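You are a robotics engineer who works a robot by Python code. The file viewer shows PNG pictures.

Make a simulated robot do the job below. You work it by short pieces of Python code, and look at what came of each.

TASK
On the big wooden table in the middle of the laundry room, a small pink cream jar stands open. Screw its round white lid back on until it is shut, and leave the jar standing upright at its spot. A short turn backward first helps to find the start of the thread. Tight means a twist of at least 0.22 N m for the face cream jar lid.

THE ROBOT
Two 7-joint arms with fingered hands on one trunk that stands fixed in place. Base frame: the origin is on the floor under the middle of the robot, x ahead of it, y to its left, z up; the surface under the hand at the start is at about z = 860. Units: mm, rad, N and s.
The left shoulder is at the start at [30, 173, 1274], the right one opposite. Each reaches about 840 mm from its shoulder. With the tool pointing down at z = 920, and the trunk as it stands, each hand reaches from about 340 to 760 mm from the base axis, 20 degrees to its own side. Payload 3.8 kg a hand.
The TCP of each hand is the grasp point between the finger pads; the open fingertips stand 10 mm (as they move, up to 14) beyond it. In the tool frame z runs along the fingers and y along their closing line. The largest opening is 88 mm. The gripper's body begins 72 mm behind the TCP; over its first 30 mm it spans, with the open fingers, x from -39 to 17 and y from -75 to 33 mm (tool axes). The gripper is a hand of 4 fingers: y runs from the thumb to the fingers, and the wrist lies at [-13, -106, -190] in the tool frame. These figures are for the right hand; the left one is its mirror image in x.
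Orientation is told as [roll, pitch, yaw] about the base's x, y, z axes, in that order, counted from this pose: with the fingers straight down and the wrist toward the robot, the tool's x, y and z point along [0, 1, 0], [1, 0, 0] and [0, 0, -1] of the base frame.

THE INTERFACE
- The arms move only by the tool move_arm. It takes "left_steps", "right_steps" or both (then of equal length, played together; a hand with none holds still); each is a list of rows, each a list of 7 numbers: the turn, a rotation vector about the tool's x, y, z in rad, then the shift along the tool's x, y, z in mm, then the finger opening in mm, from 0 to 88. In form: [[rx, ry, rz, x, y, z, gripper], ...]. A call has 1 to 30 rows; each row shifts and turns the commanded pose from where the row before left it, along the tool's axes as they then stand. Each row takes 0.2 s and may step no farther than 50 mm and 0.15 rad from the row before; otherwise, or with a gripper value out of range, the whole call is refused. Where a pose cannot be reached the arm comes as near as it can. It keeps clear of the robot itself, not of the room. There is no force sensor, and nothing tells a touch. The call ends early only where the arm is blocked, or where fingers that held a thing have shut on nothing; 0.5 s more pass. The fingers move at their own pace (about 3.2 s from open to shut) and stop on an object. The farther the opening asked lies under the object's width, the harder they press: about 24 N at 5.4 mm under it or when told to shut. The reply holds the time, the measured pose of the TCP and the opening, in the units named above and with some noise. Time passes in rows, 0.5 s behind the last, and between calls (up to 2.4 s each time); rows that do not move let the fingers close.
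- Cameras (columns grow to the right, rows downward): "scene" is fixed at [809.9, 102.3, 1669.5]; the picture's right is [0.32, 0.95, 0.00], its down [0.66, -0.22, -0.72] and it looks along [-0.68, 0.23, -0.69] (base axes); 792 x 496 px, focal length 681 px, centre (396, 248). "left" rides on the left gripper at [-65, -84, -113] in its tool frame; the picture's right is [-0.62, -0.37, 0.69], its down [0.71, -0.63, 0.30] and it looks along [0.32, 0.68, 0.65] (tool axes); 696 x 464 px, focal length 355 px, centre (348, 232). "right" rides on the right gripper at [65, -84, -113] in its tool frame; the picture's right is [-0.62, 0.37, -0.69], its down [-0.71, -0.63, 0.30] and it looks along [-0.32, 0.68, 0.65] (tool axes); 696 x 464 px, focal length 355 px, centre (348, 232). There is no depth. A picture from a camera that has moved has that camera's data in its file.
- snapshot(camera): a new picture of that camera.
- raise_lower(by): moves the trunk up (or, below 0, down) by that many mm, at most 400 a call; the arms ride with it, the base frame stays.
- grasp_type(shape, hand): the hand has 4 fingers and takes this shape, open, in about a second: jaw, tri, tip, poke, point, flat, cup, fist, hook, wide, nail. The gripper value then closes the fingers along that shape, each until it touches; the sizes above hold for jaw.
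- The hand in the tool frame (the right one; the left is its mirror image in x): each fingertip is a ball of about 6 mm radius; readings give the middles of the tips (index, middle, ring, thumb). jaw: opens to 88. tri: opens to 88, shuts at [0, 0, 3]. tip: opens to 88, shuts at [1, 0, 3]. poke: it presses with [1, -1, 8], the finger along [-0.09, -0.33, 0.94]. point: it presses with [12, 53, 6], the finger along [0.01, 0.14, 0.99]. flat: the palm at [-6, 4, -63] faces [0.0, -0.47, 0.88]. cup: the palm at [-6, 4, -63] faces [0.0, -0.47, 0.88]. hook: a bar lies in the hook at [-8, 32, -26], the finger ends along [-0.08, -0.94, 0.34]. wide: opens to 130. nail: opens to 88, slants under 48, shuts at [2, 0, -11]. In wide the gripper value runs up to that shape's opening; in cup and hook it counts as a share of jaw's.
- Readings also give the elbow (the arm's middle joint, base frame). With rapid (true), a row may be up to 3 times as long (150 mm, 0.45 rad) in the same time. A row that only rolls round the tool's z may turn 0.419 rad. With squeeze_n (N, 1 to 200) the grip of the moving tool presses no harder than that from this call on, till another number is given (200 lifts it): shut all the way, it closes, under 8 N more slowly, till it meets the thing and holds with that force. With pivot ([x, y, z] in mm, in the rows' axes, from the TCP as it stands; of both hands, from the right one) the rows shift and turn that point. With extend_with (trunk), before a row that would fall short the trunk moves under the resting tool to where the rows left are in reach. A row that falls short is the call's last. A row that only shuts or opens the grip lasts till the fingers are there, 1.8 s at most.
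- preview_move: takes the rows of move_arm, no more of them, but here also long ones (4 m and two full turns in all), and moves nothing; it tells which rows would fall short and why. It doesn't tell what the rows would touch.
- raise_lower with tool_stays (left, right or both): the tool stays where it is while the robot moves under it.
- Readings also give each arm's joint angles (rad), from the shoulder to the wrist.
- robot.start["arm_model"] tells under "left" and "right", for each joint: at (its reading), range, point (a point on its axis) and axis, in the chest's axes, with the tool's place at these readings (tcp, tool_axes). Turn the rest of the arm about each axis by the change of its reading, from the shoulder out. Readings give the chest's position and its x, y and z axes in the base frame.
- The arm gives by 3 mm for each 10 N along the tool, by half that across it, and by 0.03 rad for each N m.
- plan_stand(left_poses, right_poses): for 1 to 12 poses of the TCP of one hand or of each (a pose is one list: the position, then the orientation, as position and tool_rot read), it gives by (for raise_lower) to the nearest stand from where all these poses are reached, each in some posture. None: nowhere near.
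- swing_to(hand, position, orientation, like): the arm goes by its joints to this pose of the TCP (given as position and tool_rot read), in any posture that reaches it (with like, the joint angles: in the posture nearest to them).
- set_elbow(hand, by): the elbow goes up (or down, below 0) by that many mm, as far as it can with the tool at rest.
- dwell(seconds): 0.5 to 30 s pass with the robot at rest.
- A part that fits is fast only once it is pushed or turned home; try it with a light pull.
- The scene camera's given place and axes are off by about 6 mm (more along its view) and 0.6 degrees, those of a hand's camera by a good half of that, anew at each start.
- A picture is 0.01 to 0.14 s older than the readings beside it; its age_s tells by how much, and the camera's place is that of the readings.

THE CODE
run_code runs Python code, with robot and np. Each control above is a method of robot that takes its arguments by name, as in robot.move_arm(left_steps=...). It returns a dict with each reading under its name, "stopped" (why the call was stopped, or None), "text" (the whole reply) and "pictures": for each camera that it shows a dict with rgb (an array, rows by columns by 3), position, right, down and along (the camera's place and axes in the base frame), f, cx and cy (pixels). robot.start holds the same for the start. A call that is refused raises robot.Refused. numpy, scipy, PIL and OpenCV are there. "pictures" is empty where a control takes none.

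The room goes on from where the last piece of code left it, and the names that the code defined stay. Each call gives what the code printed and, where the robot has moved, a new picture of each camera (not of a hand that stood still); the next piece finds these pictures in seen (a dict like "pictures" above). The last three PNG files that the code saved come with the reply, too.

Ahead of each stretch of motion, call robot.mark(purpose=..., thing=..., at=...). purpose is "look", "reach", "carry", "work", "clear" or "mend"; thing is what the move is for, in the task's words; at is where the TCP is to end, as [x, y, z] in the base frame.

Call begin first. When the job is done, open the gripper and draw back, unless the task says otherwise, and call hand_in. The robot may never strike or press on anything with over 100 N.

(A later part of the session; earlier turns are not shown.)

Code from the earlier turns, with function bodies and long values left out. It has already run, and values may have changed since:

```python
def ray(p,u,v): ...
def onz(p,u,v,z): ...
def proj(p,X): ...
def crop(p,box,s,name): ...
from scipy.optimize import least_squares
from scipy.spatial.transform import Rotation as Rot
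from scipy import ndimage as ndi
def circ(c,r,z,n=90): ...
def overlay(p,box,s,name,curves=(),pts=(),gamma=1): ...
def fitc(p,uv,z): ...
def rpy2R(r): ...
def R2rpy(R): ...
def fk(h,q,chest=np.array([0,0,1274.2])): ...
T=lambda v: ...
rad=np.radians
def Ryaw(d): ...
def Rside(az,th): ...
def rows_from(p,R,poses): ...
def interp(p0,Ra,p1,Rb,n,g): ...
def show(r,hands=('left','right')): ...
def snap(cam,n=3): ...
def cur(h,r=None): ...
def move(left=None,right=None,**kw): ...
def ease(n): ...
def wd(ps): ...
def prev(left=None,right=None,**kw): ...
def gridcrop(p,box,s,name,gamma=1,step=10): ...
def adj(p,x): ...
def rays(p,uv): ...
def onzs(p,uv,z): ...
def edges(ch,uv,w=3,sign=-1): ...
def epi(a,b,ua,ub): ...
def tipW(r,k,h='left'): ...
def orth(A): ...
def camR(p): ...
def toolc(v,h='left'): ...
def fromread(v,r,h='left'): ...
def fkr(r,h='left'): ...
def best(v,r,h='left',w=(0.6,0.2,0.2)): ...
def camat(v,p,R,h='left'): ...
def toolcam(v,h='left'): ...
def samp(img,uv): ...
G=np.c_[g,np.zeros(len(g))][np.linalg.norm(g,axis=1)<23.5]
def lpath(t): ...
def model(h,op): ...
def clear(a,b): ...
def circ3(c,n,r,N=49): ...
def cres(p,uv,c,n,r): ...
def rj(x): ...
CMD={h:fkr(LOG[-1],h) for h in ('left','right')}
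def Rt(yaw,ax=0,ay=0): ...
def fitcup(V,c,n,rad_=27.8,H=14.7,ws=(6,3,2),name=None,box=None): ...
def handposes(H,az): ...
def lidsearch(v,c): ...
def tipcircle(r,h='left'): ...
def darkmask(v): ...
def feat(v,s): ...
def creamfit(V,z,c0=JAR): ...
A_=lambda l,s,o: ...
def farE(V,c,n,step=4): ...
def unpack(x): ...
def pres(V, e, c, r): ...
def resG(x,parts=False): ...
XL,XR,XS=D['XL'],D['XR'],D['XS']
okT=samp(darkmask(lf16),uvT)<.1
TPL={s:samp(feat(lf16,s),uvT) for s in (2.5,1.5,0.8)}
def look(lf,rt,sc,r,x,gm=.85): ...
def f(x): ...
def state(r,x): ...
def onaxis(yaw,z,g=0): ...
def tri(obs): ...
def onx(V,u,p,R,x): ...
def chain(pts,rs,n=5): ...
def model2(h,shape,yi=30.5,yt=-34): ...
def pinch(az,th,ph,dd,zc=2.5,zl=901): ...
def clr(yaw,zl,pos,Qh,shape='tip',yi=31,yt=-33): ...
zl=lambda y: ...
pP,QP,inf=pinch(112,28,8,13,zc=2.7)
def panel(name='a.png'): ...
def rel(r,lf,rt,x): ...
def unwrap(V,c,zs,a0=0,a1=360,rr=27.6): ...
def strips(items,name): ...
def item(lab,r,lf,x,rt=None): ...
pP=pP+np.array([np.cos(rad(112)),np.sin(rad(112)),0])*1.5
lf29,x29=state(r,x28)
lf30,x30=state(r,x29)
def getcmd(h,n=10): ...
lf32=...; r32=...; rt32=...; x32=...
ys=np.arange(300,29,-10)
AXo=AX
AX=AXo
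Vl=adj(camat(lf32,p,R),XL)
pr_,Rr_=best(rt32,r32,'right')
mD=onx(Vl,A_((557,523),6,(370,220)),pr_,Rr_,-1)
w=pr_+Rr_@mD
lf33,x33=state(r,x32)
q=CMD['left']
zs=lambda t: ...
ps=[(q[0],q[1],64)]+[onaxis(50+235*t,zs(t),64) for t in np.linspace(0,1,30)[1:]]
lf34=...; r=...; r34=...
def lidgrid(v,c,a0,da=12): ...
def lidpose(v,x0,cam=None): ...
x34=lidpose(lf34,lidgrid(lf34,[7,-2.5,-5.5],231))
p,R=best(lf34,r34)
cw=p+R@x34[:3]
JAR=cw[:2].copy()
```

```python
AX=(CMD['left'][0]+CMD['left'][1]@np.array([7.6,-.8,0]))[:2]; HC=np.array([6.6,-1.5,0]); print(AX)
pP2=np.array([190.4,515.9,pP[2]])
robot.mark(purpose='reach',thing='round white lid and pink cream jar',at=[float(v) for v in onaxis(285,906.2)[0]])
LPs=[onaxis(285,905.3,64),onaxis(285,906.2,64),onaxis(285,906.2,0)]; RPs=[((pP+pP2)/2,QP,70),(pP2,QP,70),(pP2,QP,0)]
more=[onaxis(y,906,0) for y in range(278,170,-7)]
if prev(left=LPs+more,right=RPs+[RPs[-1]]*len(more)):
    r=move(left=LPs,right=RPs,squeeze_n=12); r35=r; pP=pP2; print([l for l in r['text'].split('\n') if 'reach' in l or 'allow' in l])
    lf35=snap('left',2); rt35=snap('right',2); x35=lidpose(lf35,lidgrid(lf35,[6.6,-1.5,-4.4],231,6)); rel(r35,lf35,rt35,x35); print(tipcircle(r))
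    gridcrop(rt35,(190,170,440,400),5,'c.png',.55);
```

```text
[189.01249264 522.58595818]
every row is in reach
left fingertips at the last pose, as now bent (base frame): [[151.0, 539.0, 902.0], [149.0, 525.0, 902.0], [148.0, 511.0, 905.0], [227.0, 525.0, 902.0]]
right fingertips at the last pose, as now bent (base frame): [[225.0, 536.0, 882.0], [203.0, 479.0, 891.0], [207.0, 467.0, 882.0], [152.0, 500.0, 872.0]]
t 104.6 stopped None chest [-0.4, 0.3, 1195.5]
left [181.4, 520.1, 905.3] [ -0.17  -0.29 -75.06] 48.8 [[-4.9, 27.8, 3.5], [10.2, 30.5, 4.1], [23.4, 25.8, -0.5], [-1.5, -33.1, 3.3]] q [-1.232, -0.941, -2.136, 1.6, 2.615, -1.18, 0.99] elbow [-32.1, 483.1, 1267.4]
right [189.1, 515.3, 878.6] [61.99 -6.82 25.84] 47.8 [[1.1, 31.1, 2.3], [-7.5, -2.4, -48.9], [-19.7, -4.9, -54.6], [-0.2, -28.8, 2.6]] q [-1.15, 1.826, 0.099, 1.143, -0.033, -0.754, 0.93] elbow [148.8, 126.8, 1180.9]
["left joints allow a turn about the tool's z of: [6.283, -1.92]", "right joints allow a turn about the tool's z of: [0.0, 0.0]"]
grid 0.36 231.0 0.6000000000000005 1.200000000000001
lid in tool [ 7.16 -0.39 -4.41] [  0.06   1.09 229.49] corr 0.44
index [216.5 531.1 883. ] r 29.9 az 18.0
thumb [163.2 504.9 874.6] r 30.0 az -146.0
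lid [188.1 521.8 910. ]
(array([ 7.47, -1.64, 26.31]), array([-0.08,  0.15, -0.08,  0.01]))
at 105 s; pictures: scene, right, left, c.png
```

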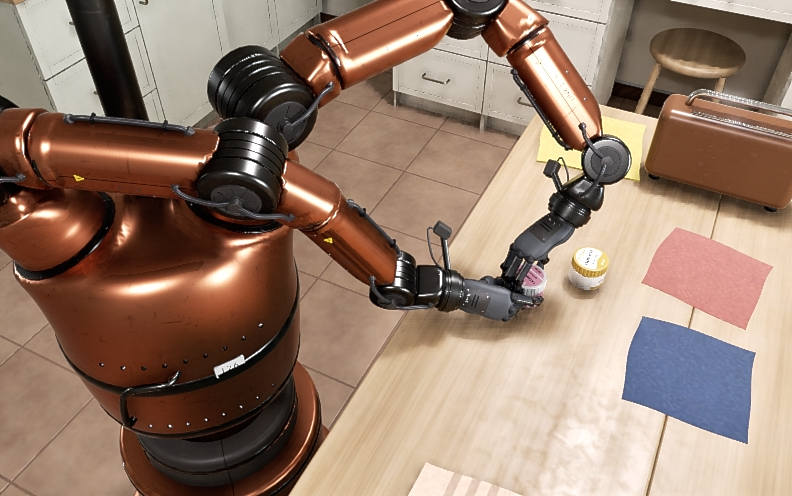

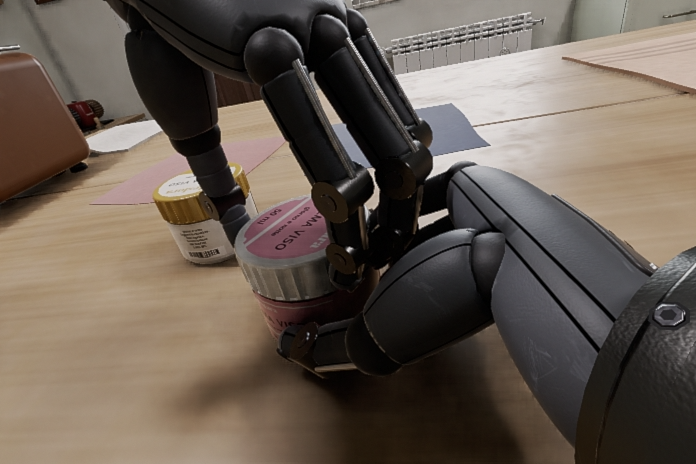

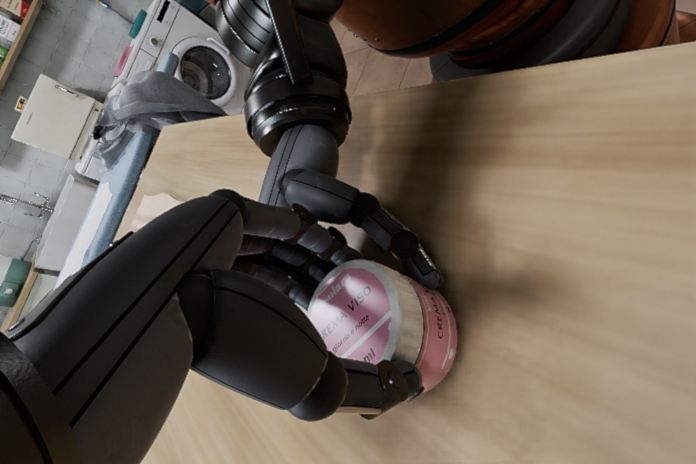

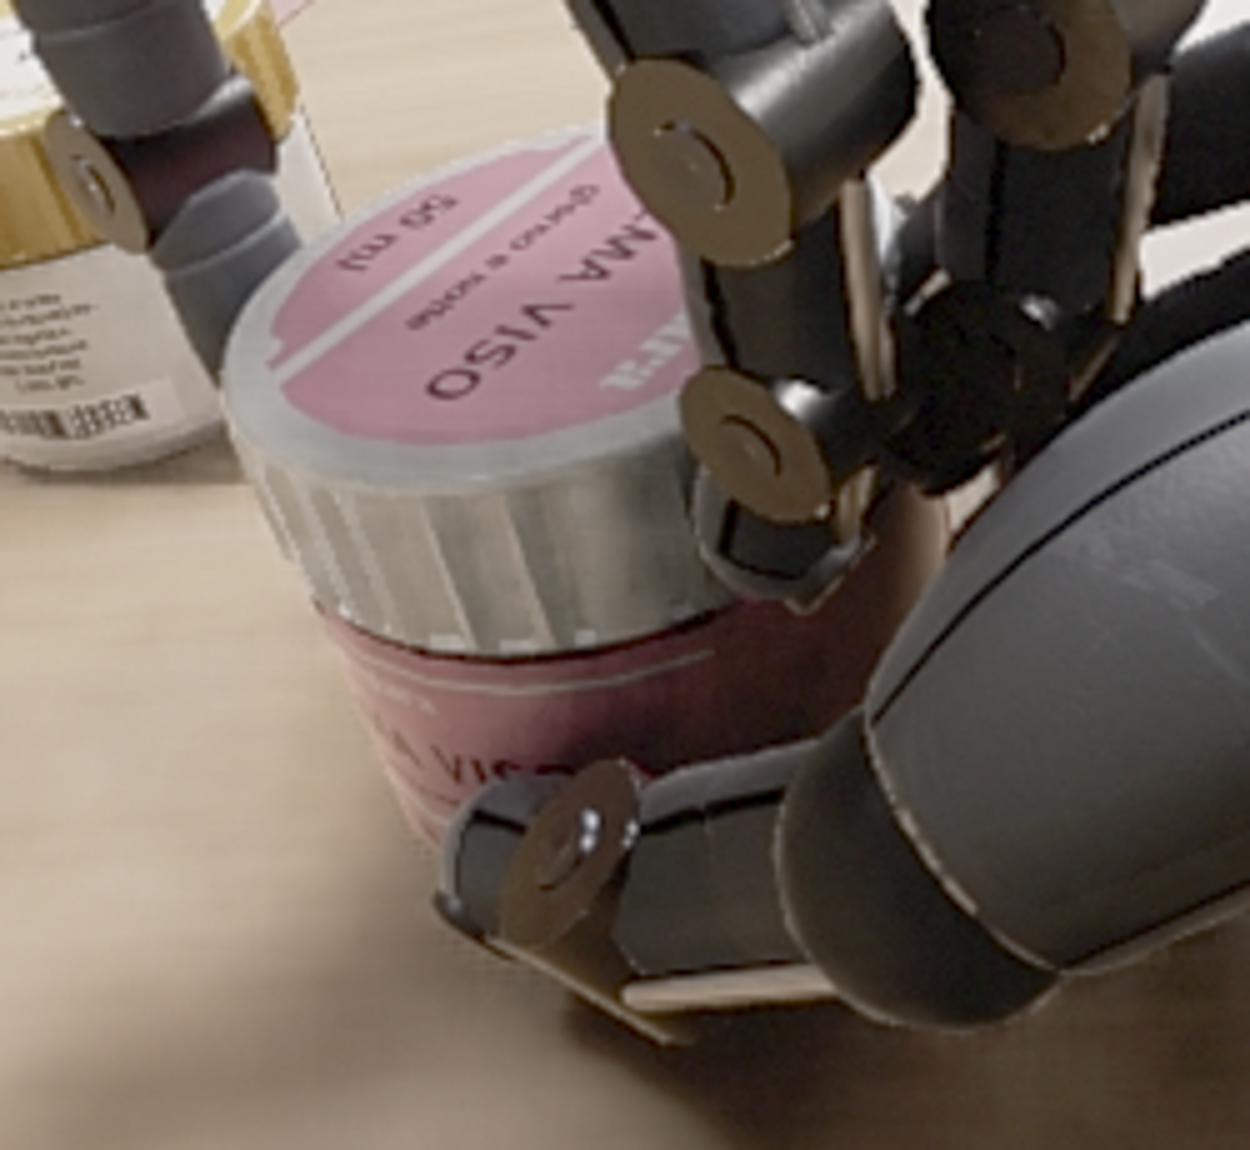

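```python
def jarstrip(lf,x):
    """the jar's side in the lid's own frame, from the left camera"""
    cm=toolcam(lf); a=rad(np.arange(0,360,.25)); zz=np.arange(19,45,.4)
    Rl_=(Rot.from_rotvec([x[3],x[4],0])*Rot.from_rotvec([0,0,x[5]])).as_matrix()
    Pn=np.stack(np.broadcast_arrays(27.6*np.cos(a)[None],27.6*np.sin(a)[None],zz[:,None]),-1).reshape(-1,3); W=x[:3]+Pn@Rl_.T
    uv=proj(cm,W); N_=(Pn*[1,1,0])@Rl_.T/27.6; d=cm['position']-W; d/=np.linalg.norm(d,axis=1)[:,None]
    m=((np.sum(N_*d,1)>.22)&(samp(darkmask(lf),uv)<.1)).reshape(len(zz),-1).astype(float)
    g=samp(np.log(lf['rgb'][...,1]+10.),uv).reshape(len(zz),-1)*m
    B=lambda s:ndi.gaussian_filter(g,s,mode=('nearest','wrap'))/(ndi.gaussian_filter(m,s,mode=('nearest','wrap'))+1e-6)
    return (B((1,2))-B((1,24)))*m,m
def jarshift(a,b,lo,hi):
    out=[]
    for k in range(int(lo*4),int(hi*4)+1):
        g=np.roll(b[0],k,1); m=np.roll(b[1],k,1)
        for dz in range(-3,4):
            mm=(np.roll(m,dz,0)*a[1])>0
            if mm.sum()>2500: out.append((np.corrcoef(np.roll(g,dz,0)[mm],a[0][mm])[0,1],k/4,dz))
    return max(out)
def yawerr(r,lf,h='left'):
    return [round(float(Rot.from_matrix(R@CMD[h][1].T).as_rotvec()[2]*1000),1) for R in (cur(h,r)[1],fkr(r,h)[1],toolc(lf,h)[1])]
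print('test',jarshift(jarstrip(lf29,x29),jarstrip(lf30,x30),-60,0))
print('yaw err mrad',yawerr(r35,lf35),yawerr(r35,rt35,'right'))
HC=np.array([7.1,-0.9,0]); AX=(CMD['left'][0]+CMD['left'][1]@HC)[:2]
ST=[dict(yaw=285,z=906.2,r=r35,lf=lf35,rt=rt35,x=x35,adv=0)]
def step(d,n,dz=0,**kw):
    s0=ST[-1]; ps=[onaxis(s0['yaw']-d*t,s0['z']-dz*t) for t in np.linspace(0,1,n+1)[1:]]
    r=move(left=ps,**kw); lf,rt=snap('left',2),snap('right',2)
    x=lidpose(lf,lidgrid(lf,s0['x'][:3],np.degrees(s0['x'][5])-3,8)); j=jarshift(jarstrip(s0['lf'],s0['x']),jarstrip(lf,x),-5,d+5)
    s=dict(yaw=s0['yaw']-d,z=s0['z']-dz,r=r,lf=lf,rt=rt,x=x,adv=j[1],lag=np.degrees(s0['x'][5]-x[5])); ST.append(s)
    print('>> yaw',s['yaw'],'lid on jar',j,'lag',round(s['lag'],2),'err L',yawerr(r,lf),'R',yawerr(r,rt,'right'),r['right_fingertips'][0],r['right_fingertips'][3],[l for l in r['text'].split('\n') if 'reach' in l]); return s
robot.mark(purpose='work',thing='round white lid',at=[float(v) for v in onaxis(190,905)[0]])
s=step(32,4,.5)
if s['adv']>27: s=step(24,3,.3)
gridcrop(s['rt'],(190,170,440,400),5,'c.png',.55);
```

```text
test (np.float64(0.4331218004111895), -43.25, 0)
yaw err mrad [-1.0, -0.1, -3.0] [1.6, 0.5, 3.1]
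t 105.8 stopped None chest [-0.1, 0.5, 1194.7]
left [181.9, 524.5, 904.8] [  -0.06   -0.06 -107.09] 48.9 [[-6.5, 28.1, 2.9], [8.9, 30.9, 3.6], [23.5, 27.5, -0.7], [-0.2, -32.3, 3.2]] q [-1.34, -1.03, -2.054, 1.522, 2.323, -1.485, 0.737] elbow [-4.0, 493.1, 1239.8]
grid 0.88 230.48859514543332 4.440892098500626e-16 4.440892098500626e-16
lid in tool [ 7.78  0.23 -3.82] [ -0.36   0.55 230.26] corr 0.89
>> yaw 253 lid on jar (np.float64(0.7182598608705164), 31.5, 0) lag -0.77 err L [-1.5, 0.6, -1.8] R [-0.3, -1.5, 1.7] [1.1, 31.1, 2.3] [1.0, -28.2, 3.2] []
t 106.8 stopped None chest [-0.3, 0.3, 1194.7]
left [183.2, 525.8, 903.5] [   0.11    0.   -130.63] 49.0 [[-5.2, 28.2, 2.5], [9.3, 29.5, 2.5], [23.3, 25.9, 0.8], [-2.4, -32.3, 3.2]] q [-1.424, -1.03, -2.07, 1.541, 2.154, -1.599, 0.494] elbow [19.8, 496.4, 1237.2]
grid 0.87 227.25882712825359 -1.1999999999999997 -0.5999999999999996
lid in tool [ 6.26 -0.31 -3.92] [  0.02   0.04 225.9 ] corr 0.88
>> yaw 229 lid on jar (np.float64(0.8291338967494032), 14.5, 2) lag 4.35 err L [6.4, 7.5, 5.6] R [-5.3, -4.9, -3.6] [1.1, 31.1, 2.3] [1.0, -28.2, 3.2] []
at 107 s; pictures: scene, left, c.png
```

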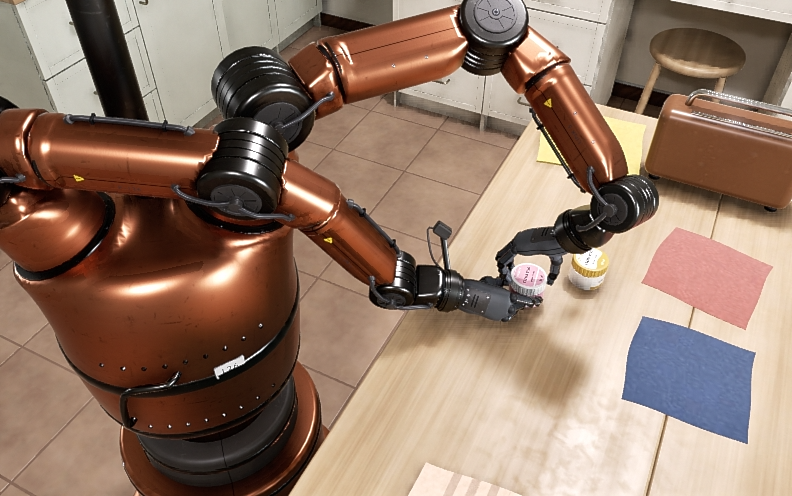

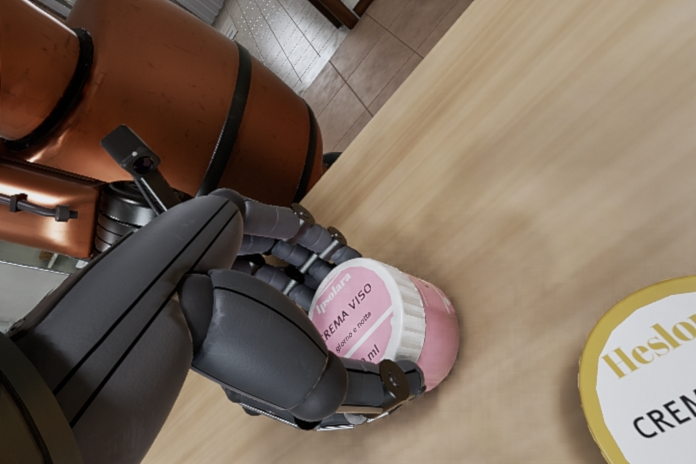

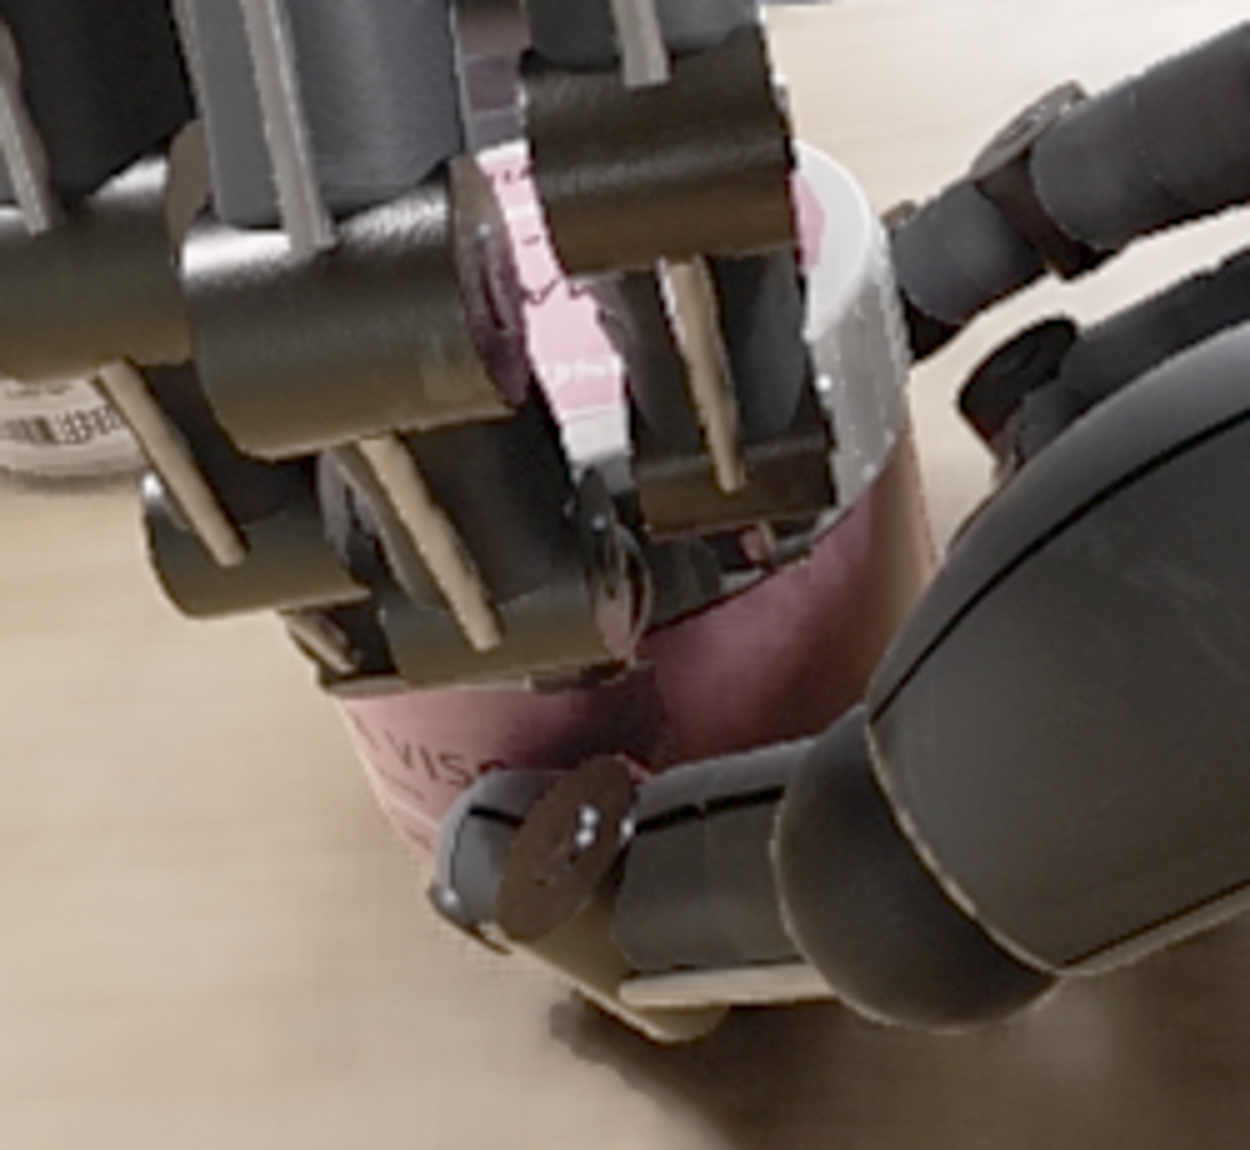

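```python
robot.mark(purpose='work',thing='round white lid',at=[float(v) for v in onaxis(219,905.3)[0]])
s0=ST[-1]; ps=[onaxis(s0['yaw']-d,s0['z']) for d in (0.5,2,4.5,7,9)]
def measure(r,d):
    s0=ST[-1]; lf,rt=snap('left',2),snap('right',2)
    x=lidpose(lf,lidgrid(lf,s0['x'][:3],np.degrees(s0['x'][5])-3,8)); j=jarshift(jarstrip(s0['lf'],s0['x']),jarstrip(lf,x),-5,abs(d)+5)
    s=dict(yaw=s0['yaw']-d,z=s0['z'],r=r,lf=lf,rt=rt,x=x,adv=j[1],lag=np.degrees(s0['x'][5]-x[5])); ST.append(s)
    print('>> yaw',s['yaw'],'lid on jar',j,'lag',round(s['lag'],2),'err L',yawerr(r,lf),'R',yawerr(r,rt,'right'),[l for l in r['text'].split('\n') if 'reach' in l]); rel(r,lf,rt,x); return s
r=move(left=ps,right=[(pP,QP,0)]*len(ps),squeeze_n=18); s=measure(r,9)
gridcrop(s['rt'],(190,170,440,400),5,'c.png',.55);
strips([item('y%d'%t['yaw'],t['r'],t['lf'],t['x']) for t in ST],'b.png')
```

```text
t 108.1 stopped None chest [-0.2, 0.3, 1194.7]
left [183.9, 527.2, 906.2] [  -0.11    0.11 -139.52] 47.4 [[-5.2, 28.2, 2.5], [10.3, 30.2, 3.4], [23.0, 24.9, -1.1], [-2.4, -32.3, 3.2]] q [-1.449, -1.023, -2.075, 1.573, 2.084, -1.62, 0.412] elbow [25.6, 496.8, 1240.4]
right [190.6, 515.2, 878.9] [61.99 -6.82 25.27] 42.9 [[-0.2, 30.1, 3.5], [-7.5, -2.4, -48.9], [-21.5, -4.5, -54.8], [1.7, -27.8, 2.5]] q [-1.152, 1.822, 0.099, 1.15, -0.019, -0.759, 0.925] elbow [151.5, 127.5, 1185.4]
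grid 0.87 222.90484662633122 4.440892098500626e-16 4.440892098500626e-16
lid in tool [ 6.71 -0.12 -3.37] [ -0.43  -1.59 224.21] corr 0.88
>> yaw 220 lid on jar (np.float64(0.8483003329601508), 2.75, -1) lag 1.7 err L [8.5, 8.3, 9.1] R [-8.4, -8.1, -6.8] []
index [216.5 530.5 881.2] r 29.9 az 16.0
thumb [164.3 505.8 876.5] r 28.7 az -145.0
lid [187.8 522.3 909.1]
at 108 s; pictures: scene, right, left, c.png, b.png
```

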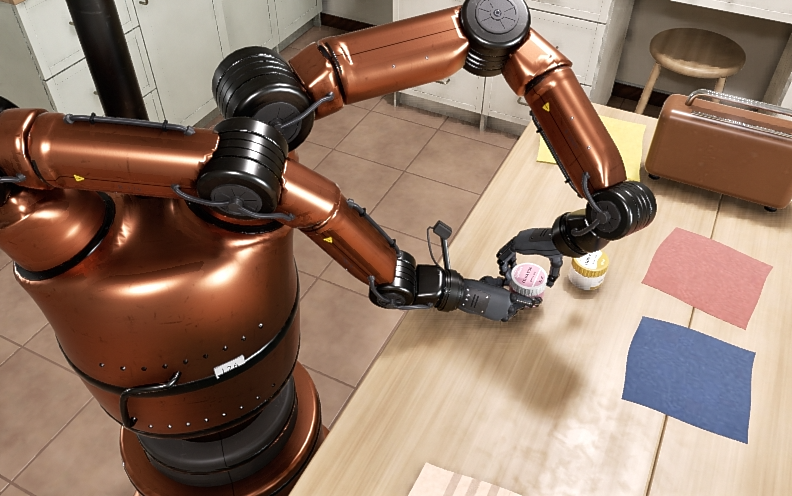

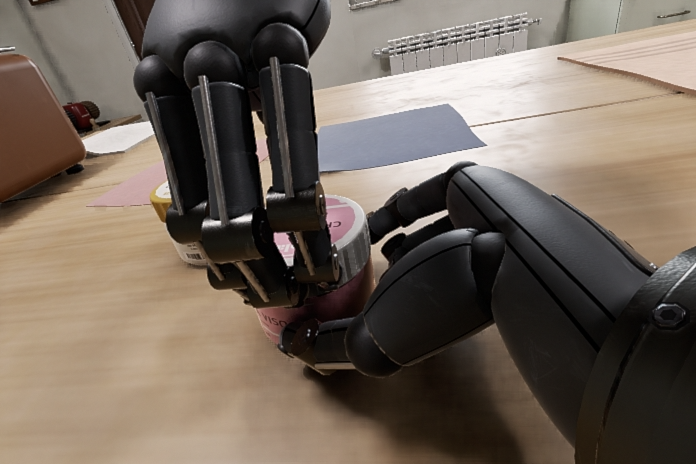

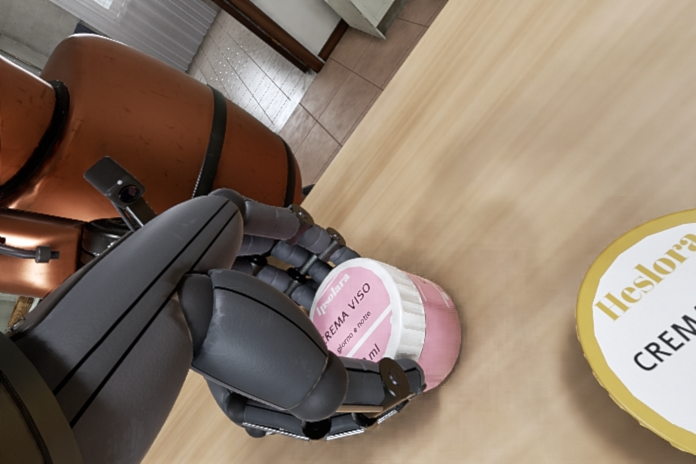

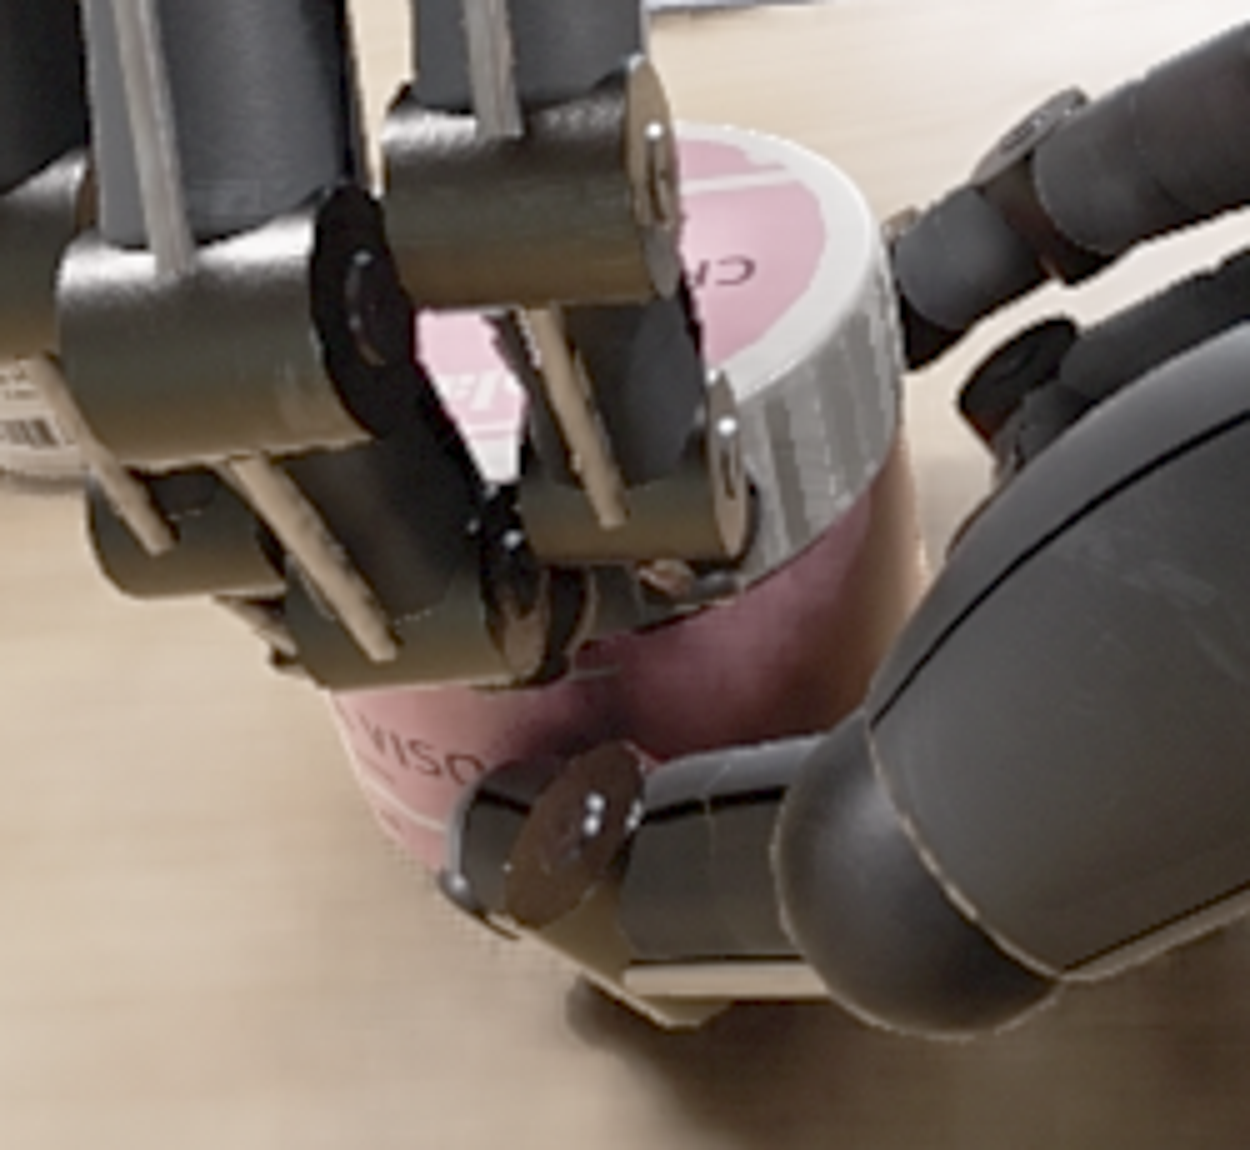

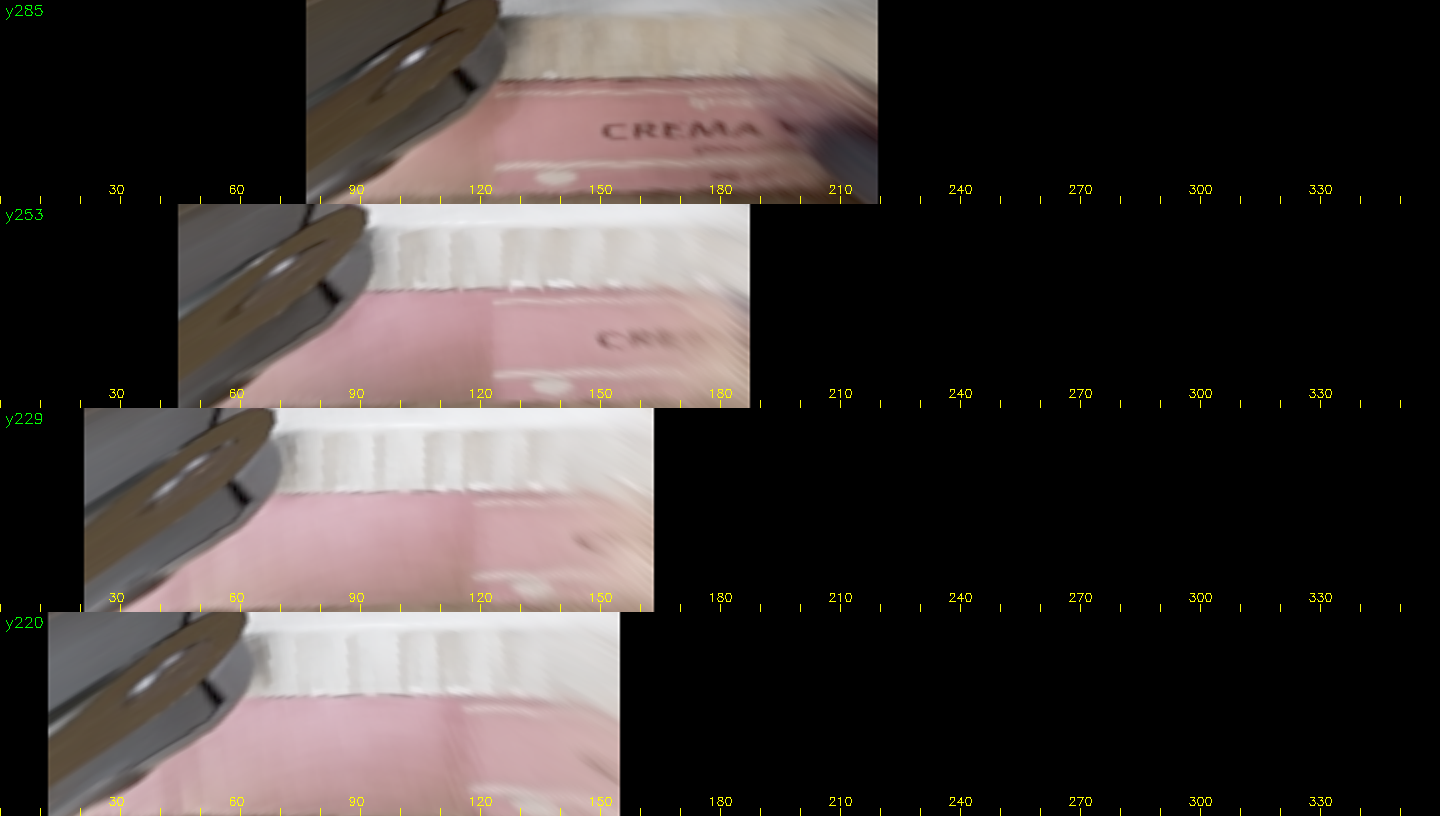

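```python
s0=ST[-1]; robot.mark(purpose='work',thing='round white lid',at=[float(v) for v in onaxis(213,s0['z'])[0]])
r=move(left=[onaxis(s0['yaw']-d,s0['z']) for d in (2.5,5,7)]); s=measure(r,7); show(r,['right'])
gridcrop(s['rt'],(190,170,440,400),5,'c.png',.55);
```

```text
t 109.2 stopped None chest [-0.4, 0.3, 1194.7]
left [184.0, 528.4, 904.0] [   0.06   -0.06 -146.51] 47.3 [[-5.2, 28.2, 2.5], [8.8, 29.6, 2.8], [23.0, 24.9, -1.1], [-2.4, -32.3, 3.2]] q [-1.464, -1.021, -2.08, 1.593, 2.028, -1.635, 0.337] elbow [31.4, 494.3, 1239.4]
grid 0.87 223.20820400983493 -0.5999999999999996 4.440892098500626e-16
lid in tool [ 6.29 -0.07 -3.56] [ -0.16  -0.79 223.67] corr 0.88
>> yaw 213 lid on jar (np.float64(0.8480067722879462), 4.5, 0) lag 0.54 err L [8.6, 8.6, 8.1] R [-11.3, -10.6, -8.5] []
index [216.9 530.3 881.3] r 30.6 az 12.0
thumb [164.2 505.2 874.5] r 29.5 az -140.0
lid [187.  524.  908.3]
t 109.2 stopped None chest [-0.4, 0.3, 1194.7]
right [191.1, 515.0, 879.0] [62.05 -6.88 25.1 ] 41.4 [[-0.2, 30.1, 3.5], [-7.5, -2.4, -48.9], [-21.5, -4.5, -54.8], [-0.2, -28.7, 3.2]] q [-1.152, 1.822, 0.099, 1.15, -0.016, -0.761, 0.923] elbow [151.5, 127.5, 1185.4]
at 109 s; pictures: scene, left, c.png
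```

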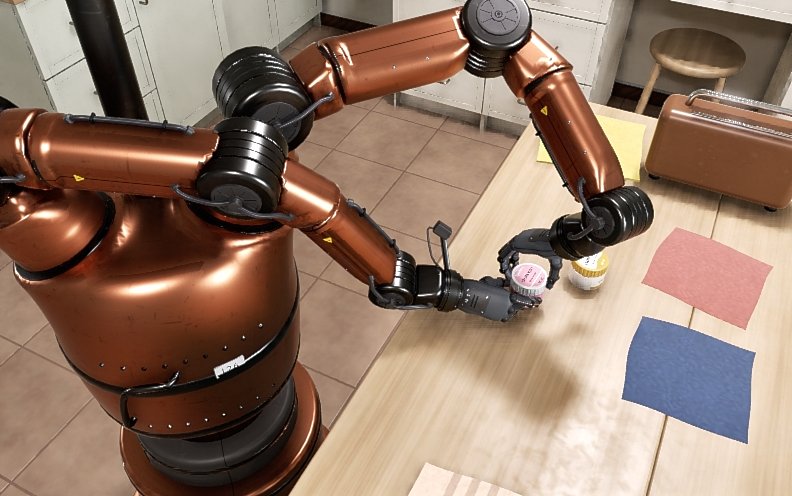

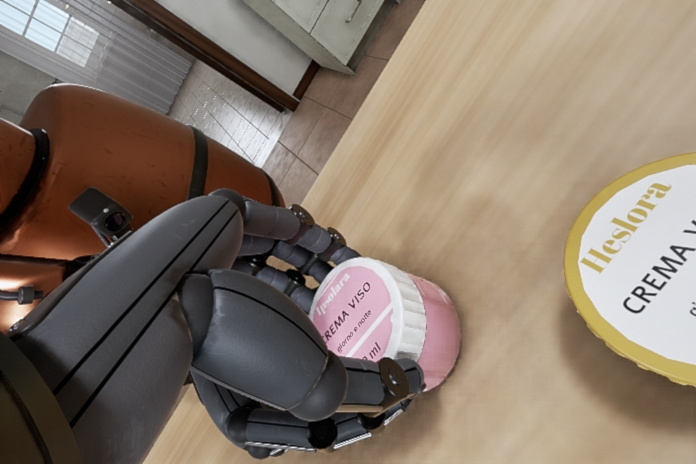

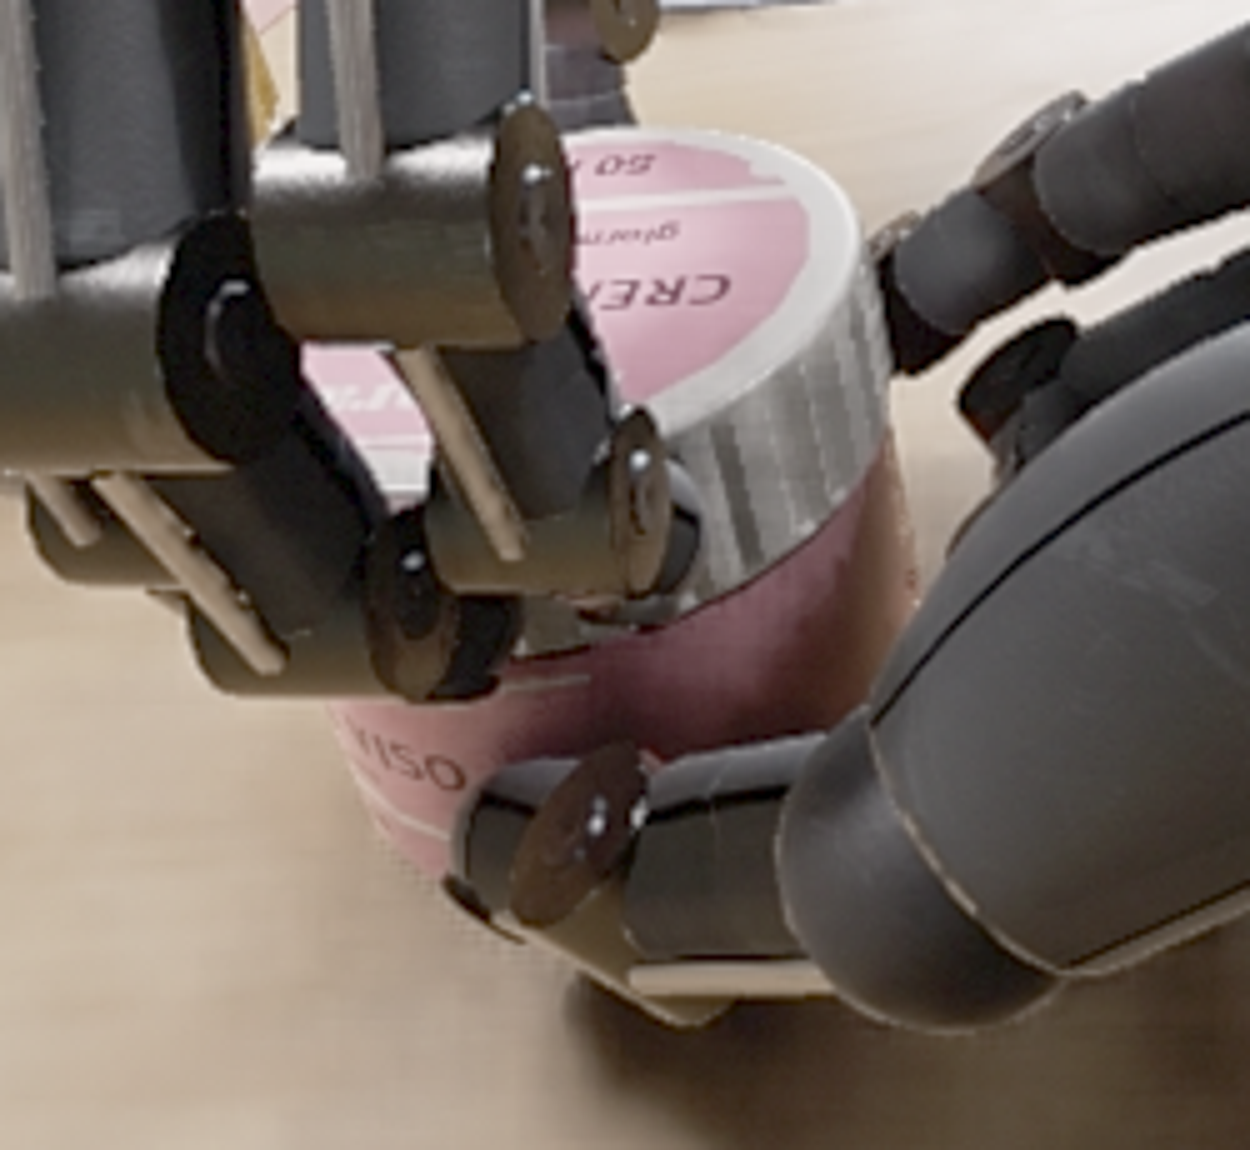

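```python
s0=ST[-1]; robot.mark(purpose='work',thing='round white lid',at=[float(v) for v in onaxis(203,s0['z'])[0]])
r=move(left=[onaxis(s0['yaw']-d,s0['z']) for d in (2.5,5,7.5,10)]); s=measure(r,10); show(r,['right'])
gridcrop(s['rt'],(190,170,440,400),5,'c.png',.55);
def ritem(t):
    # lid pose in the right camera, from the left hand's pose
    p,R=best(t['lf'],t['r']); c=p+R@t['x'][:3]; return ('R%d'%t['yaw'],adj(camat(t['rt'],*best(t['rt'],t['r'],'right'),'right'),XR),c)
strips([ritem(t) for t in ST[2:]]+[item('y%d'%t['yaw'],t['r'],t['lf'],t['x']) for t in ST[-2:]],'b.png')
```

```text
t 110.3 stopped None chest [-0.3, 0.2, 1194.8]
left [182.8, 529.4, 904.5] [  -0.17   -0.17 -156.07] 46.1 [[-5.2, 28.2, 2.5], [8.8, 29.6, 2.8], [23.0, 24.9, -1.1], [-0.2, -32.9, 3.0]] q [-1.491, -0.997, -2.108, 1.642, 1.962, -1.632, 0.246] elbow [39.7, 492.3, 1246.9]
grid 0.89 224.66872563819786 0.6000000000000005 4.440892098500626e-16
lid in tool [ 6.85  0.1  -3.49] [ -0.04  -1.9  224.84] corr 0.89
>> yaw 203 lid on jar (np.float64(0.8251546322191875), 8.5, 0) lag -1.17 err L [16.2, 15.4, 15.1] R [-13.3, -13.8, -10.1] []
index [216.4 528.7 881.5] r 30.7 az 10.0
thumb [164.4 504.8 874.8] r 28.5 az -140.0
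lid [186.2 523.2 908.5]
t 110.3 stopped None chest [-0.3, 0.2, 1194.8]
right [191.1, 514.7, 879.4] [62.05 -6.76 24.98] 41.3 [[-0.4, 28.9, 3.0], [-7.5, -2.4, -48.9], [-21.5, -4.5, -54.8], [-0.2, -28.7, 3.2]] q [-1.152, 1.82, 0.099, 1.154, -0.012, -0.763, 0.923] elbow [151.5, 127.5, 1185.4]
at 110 s; pictures: scene, left, c.png, b.png
```

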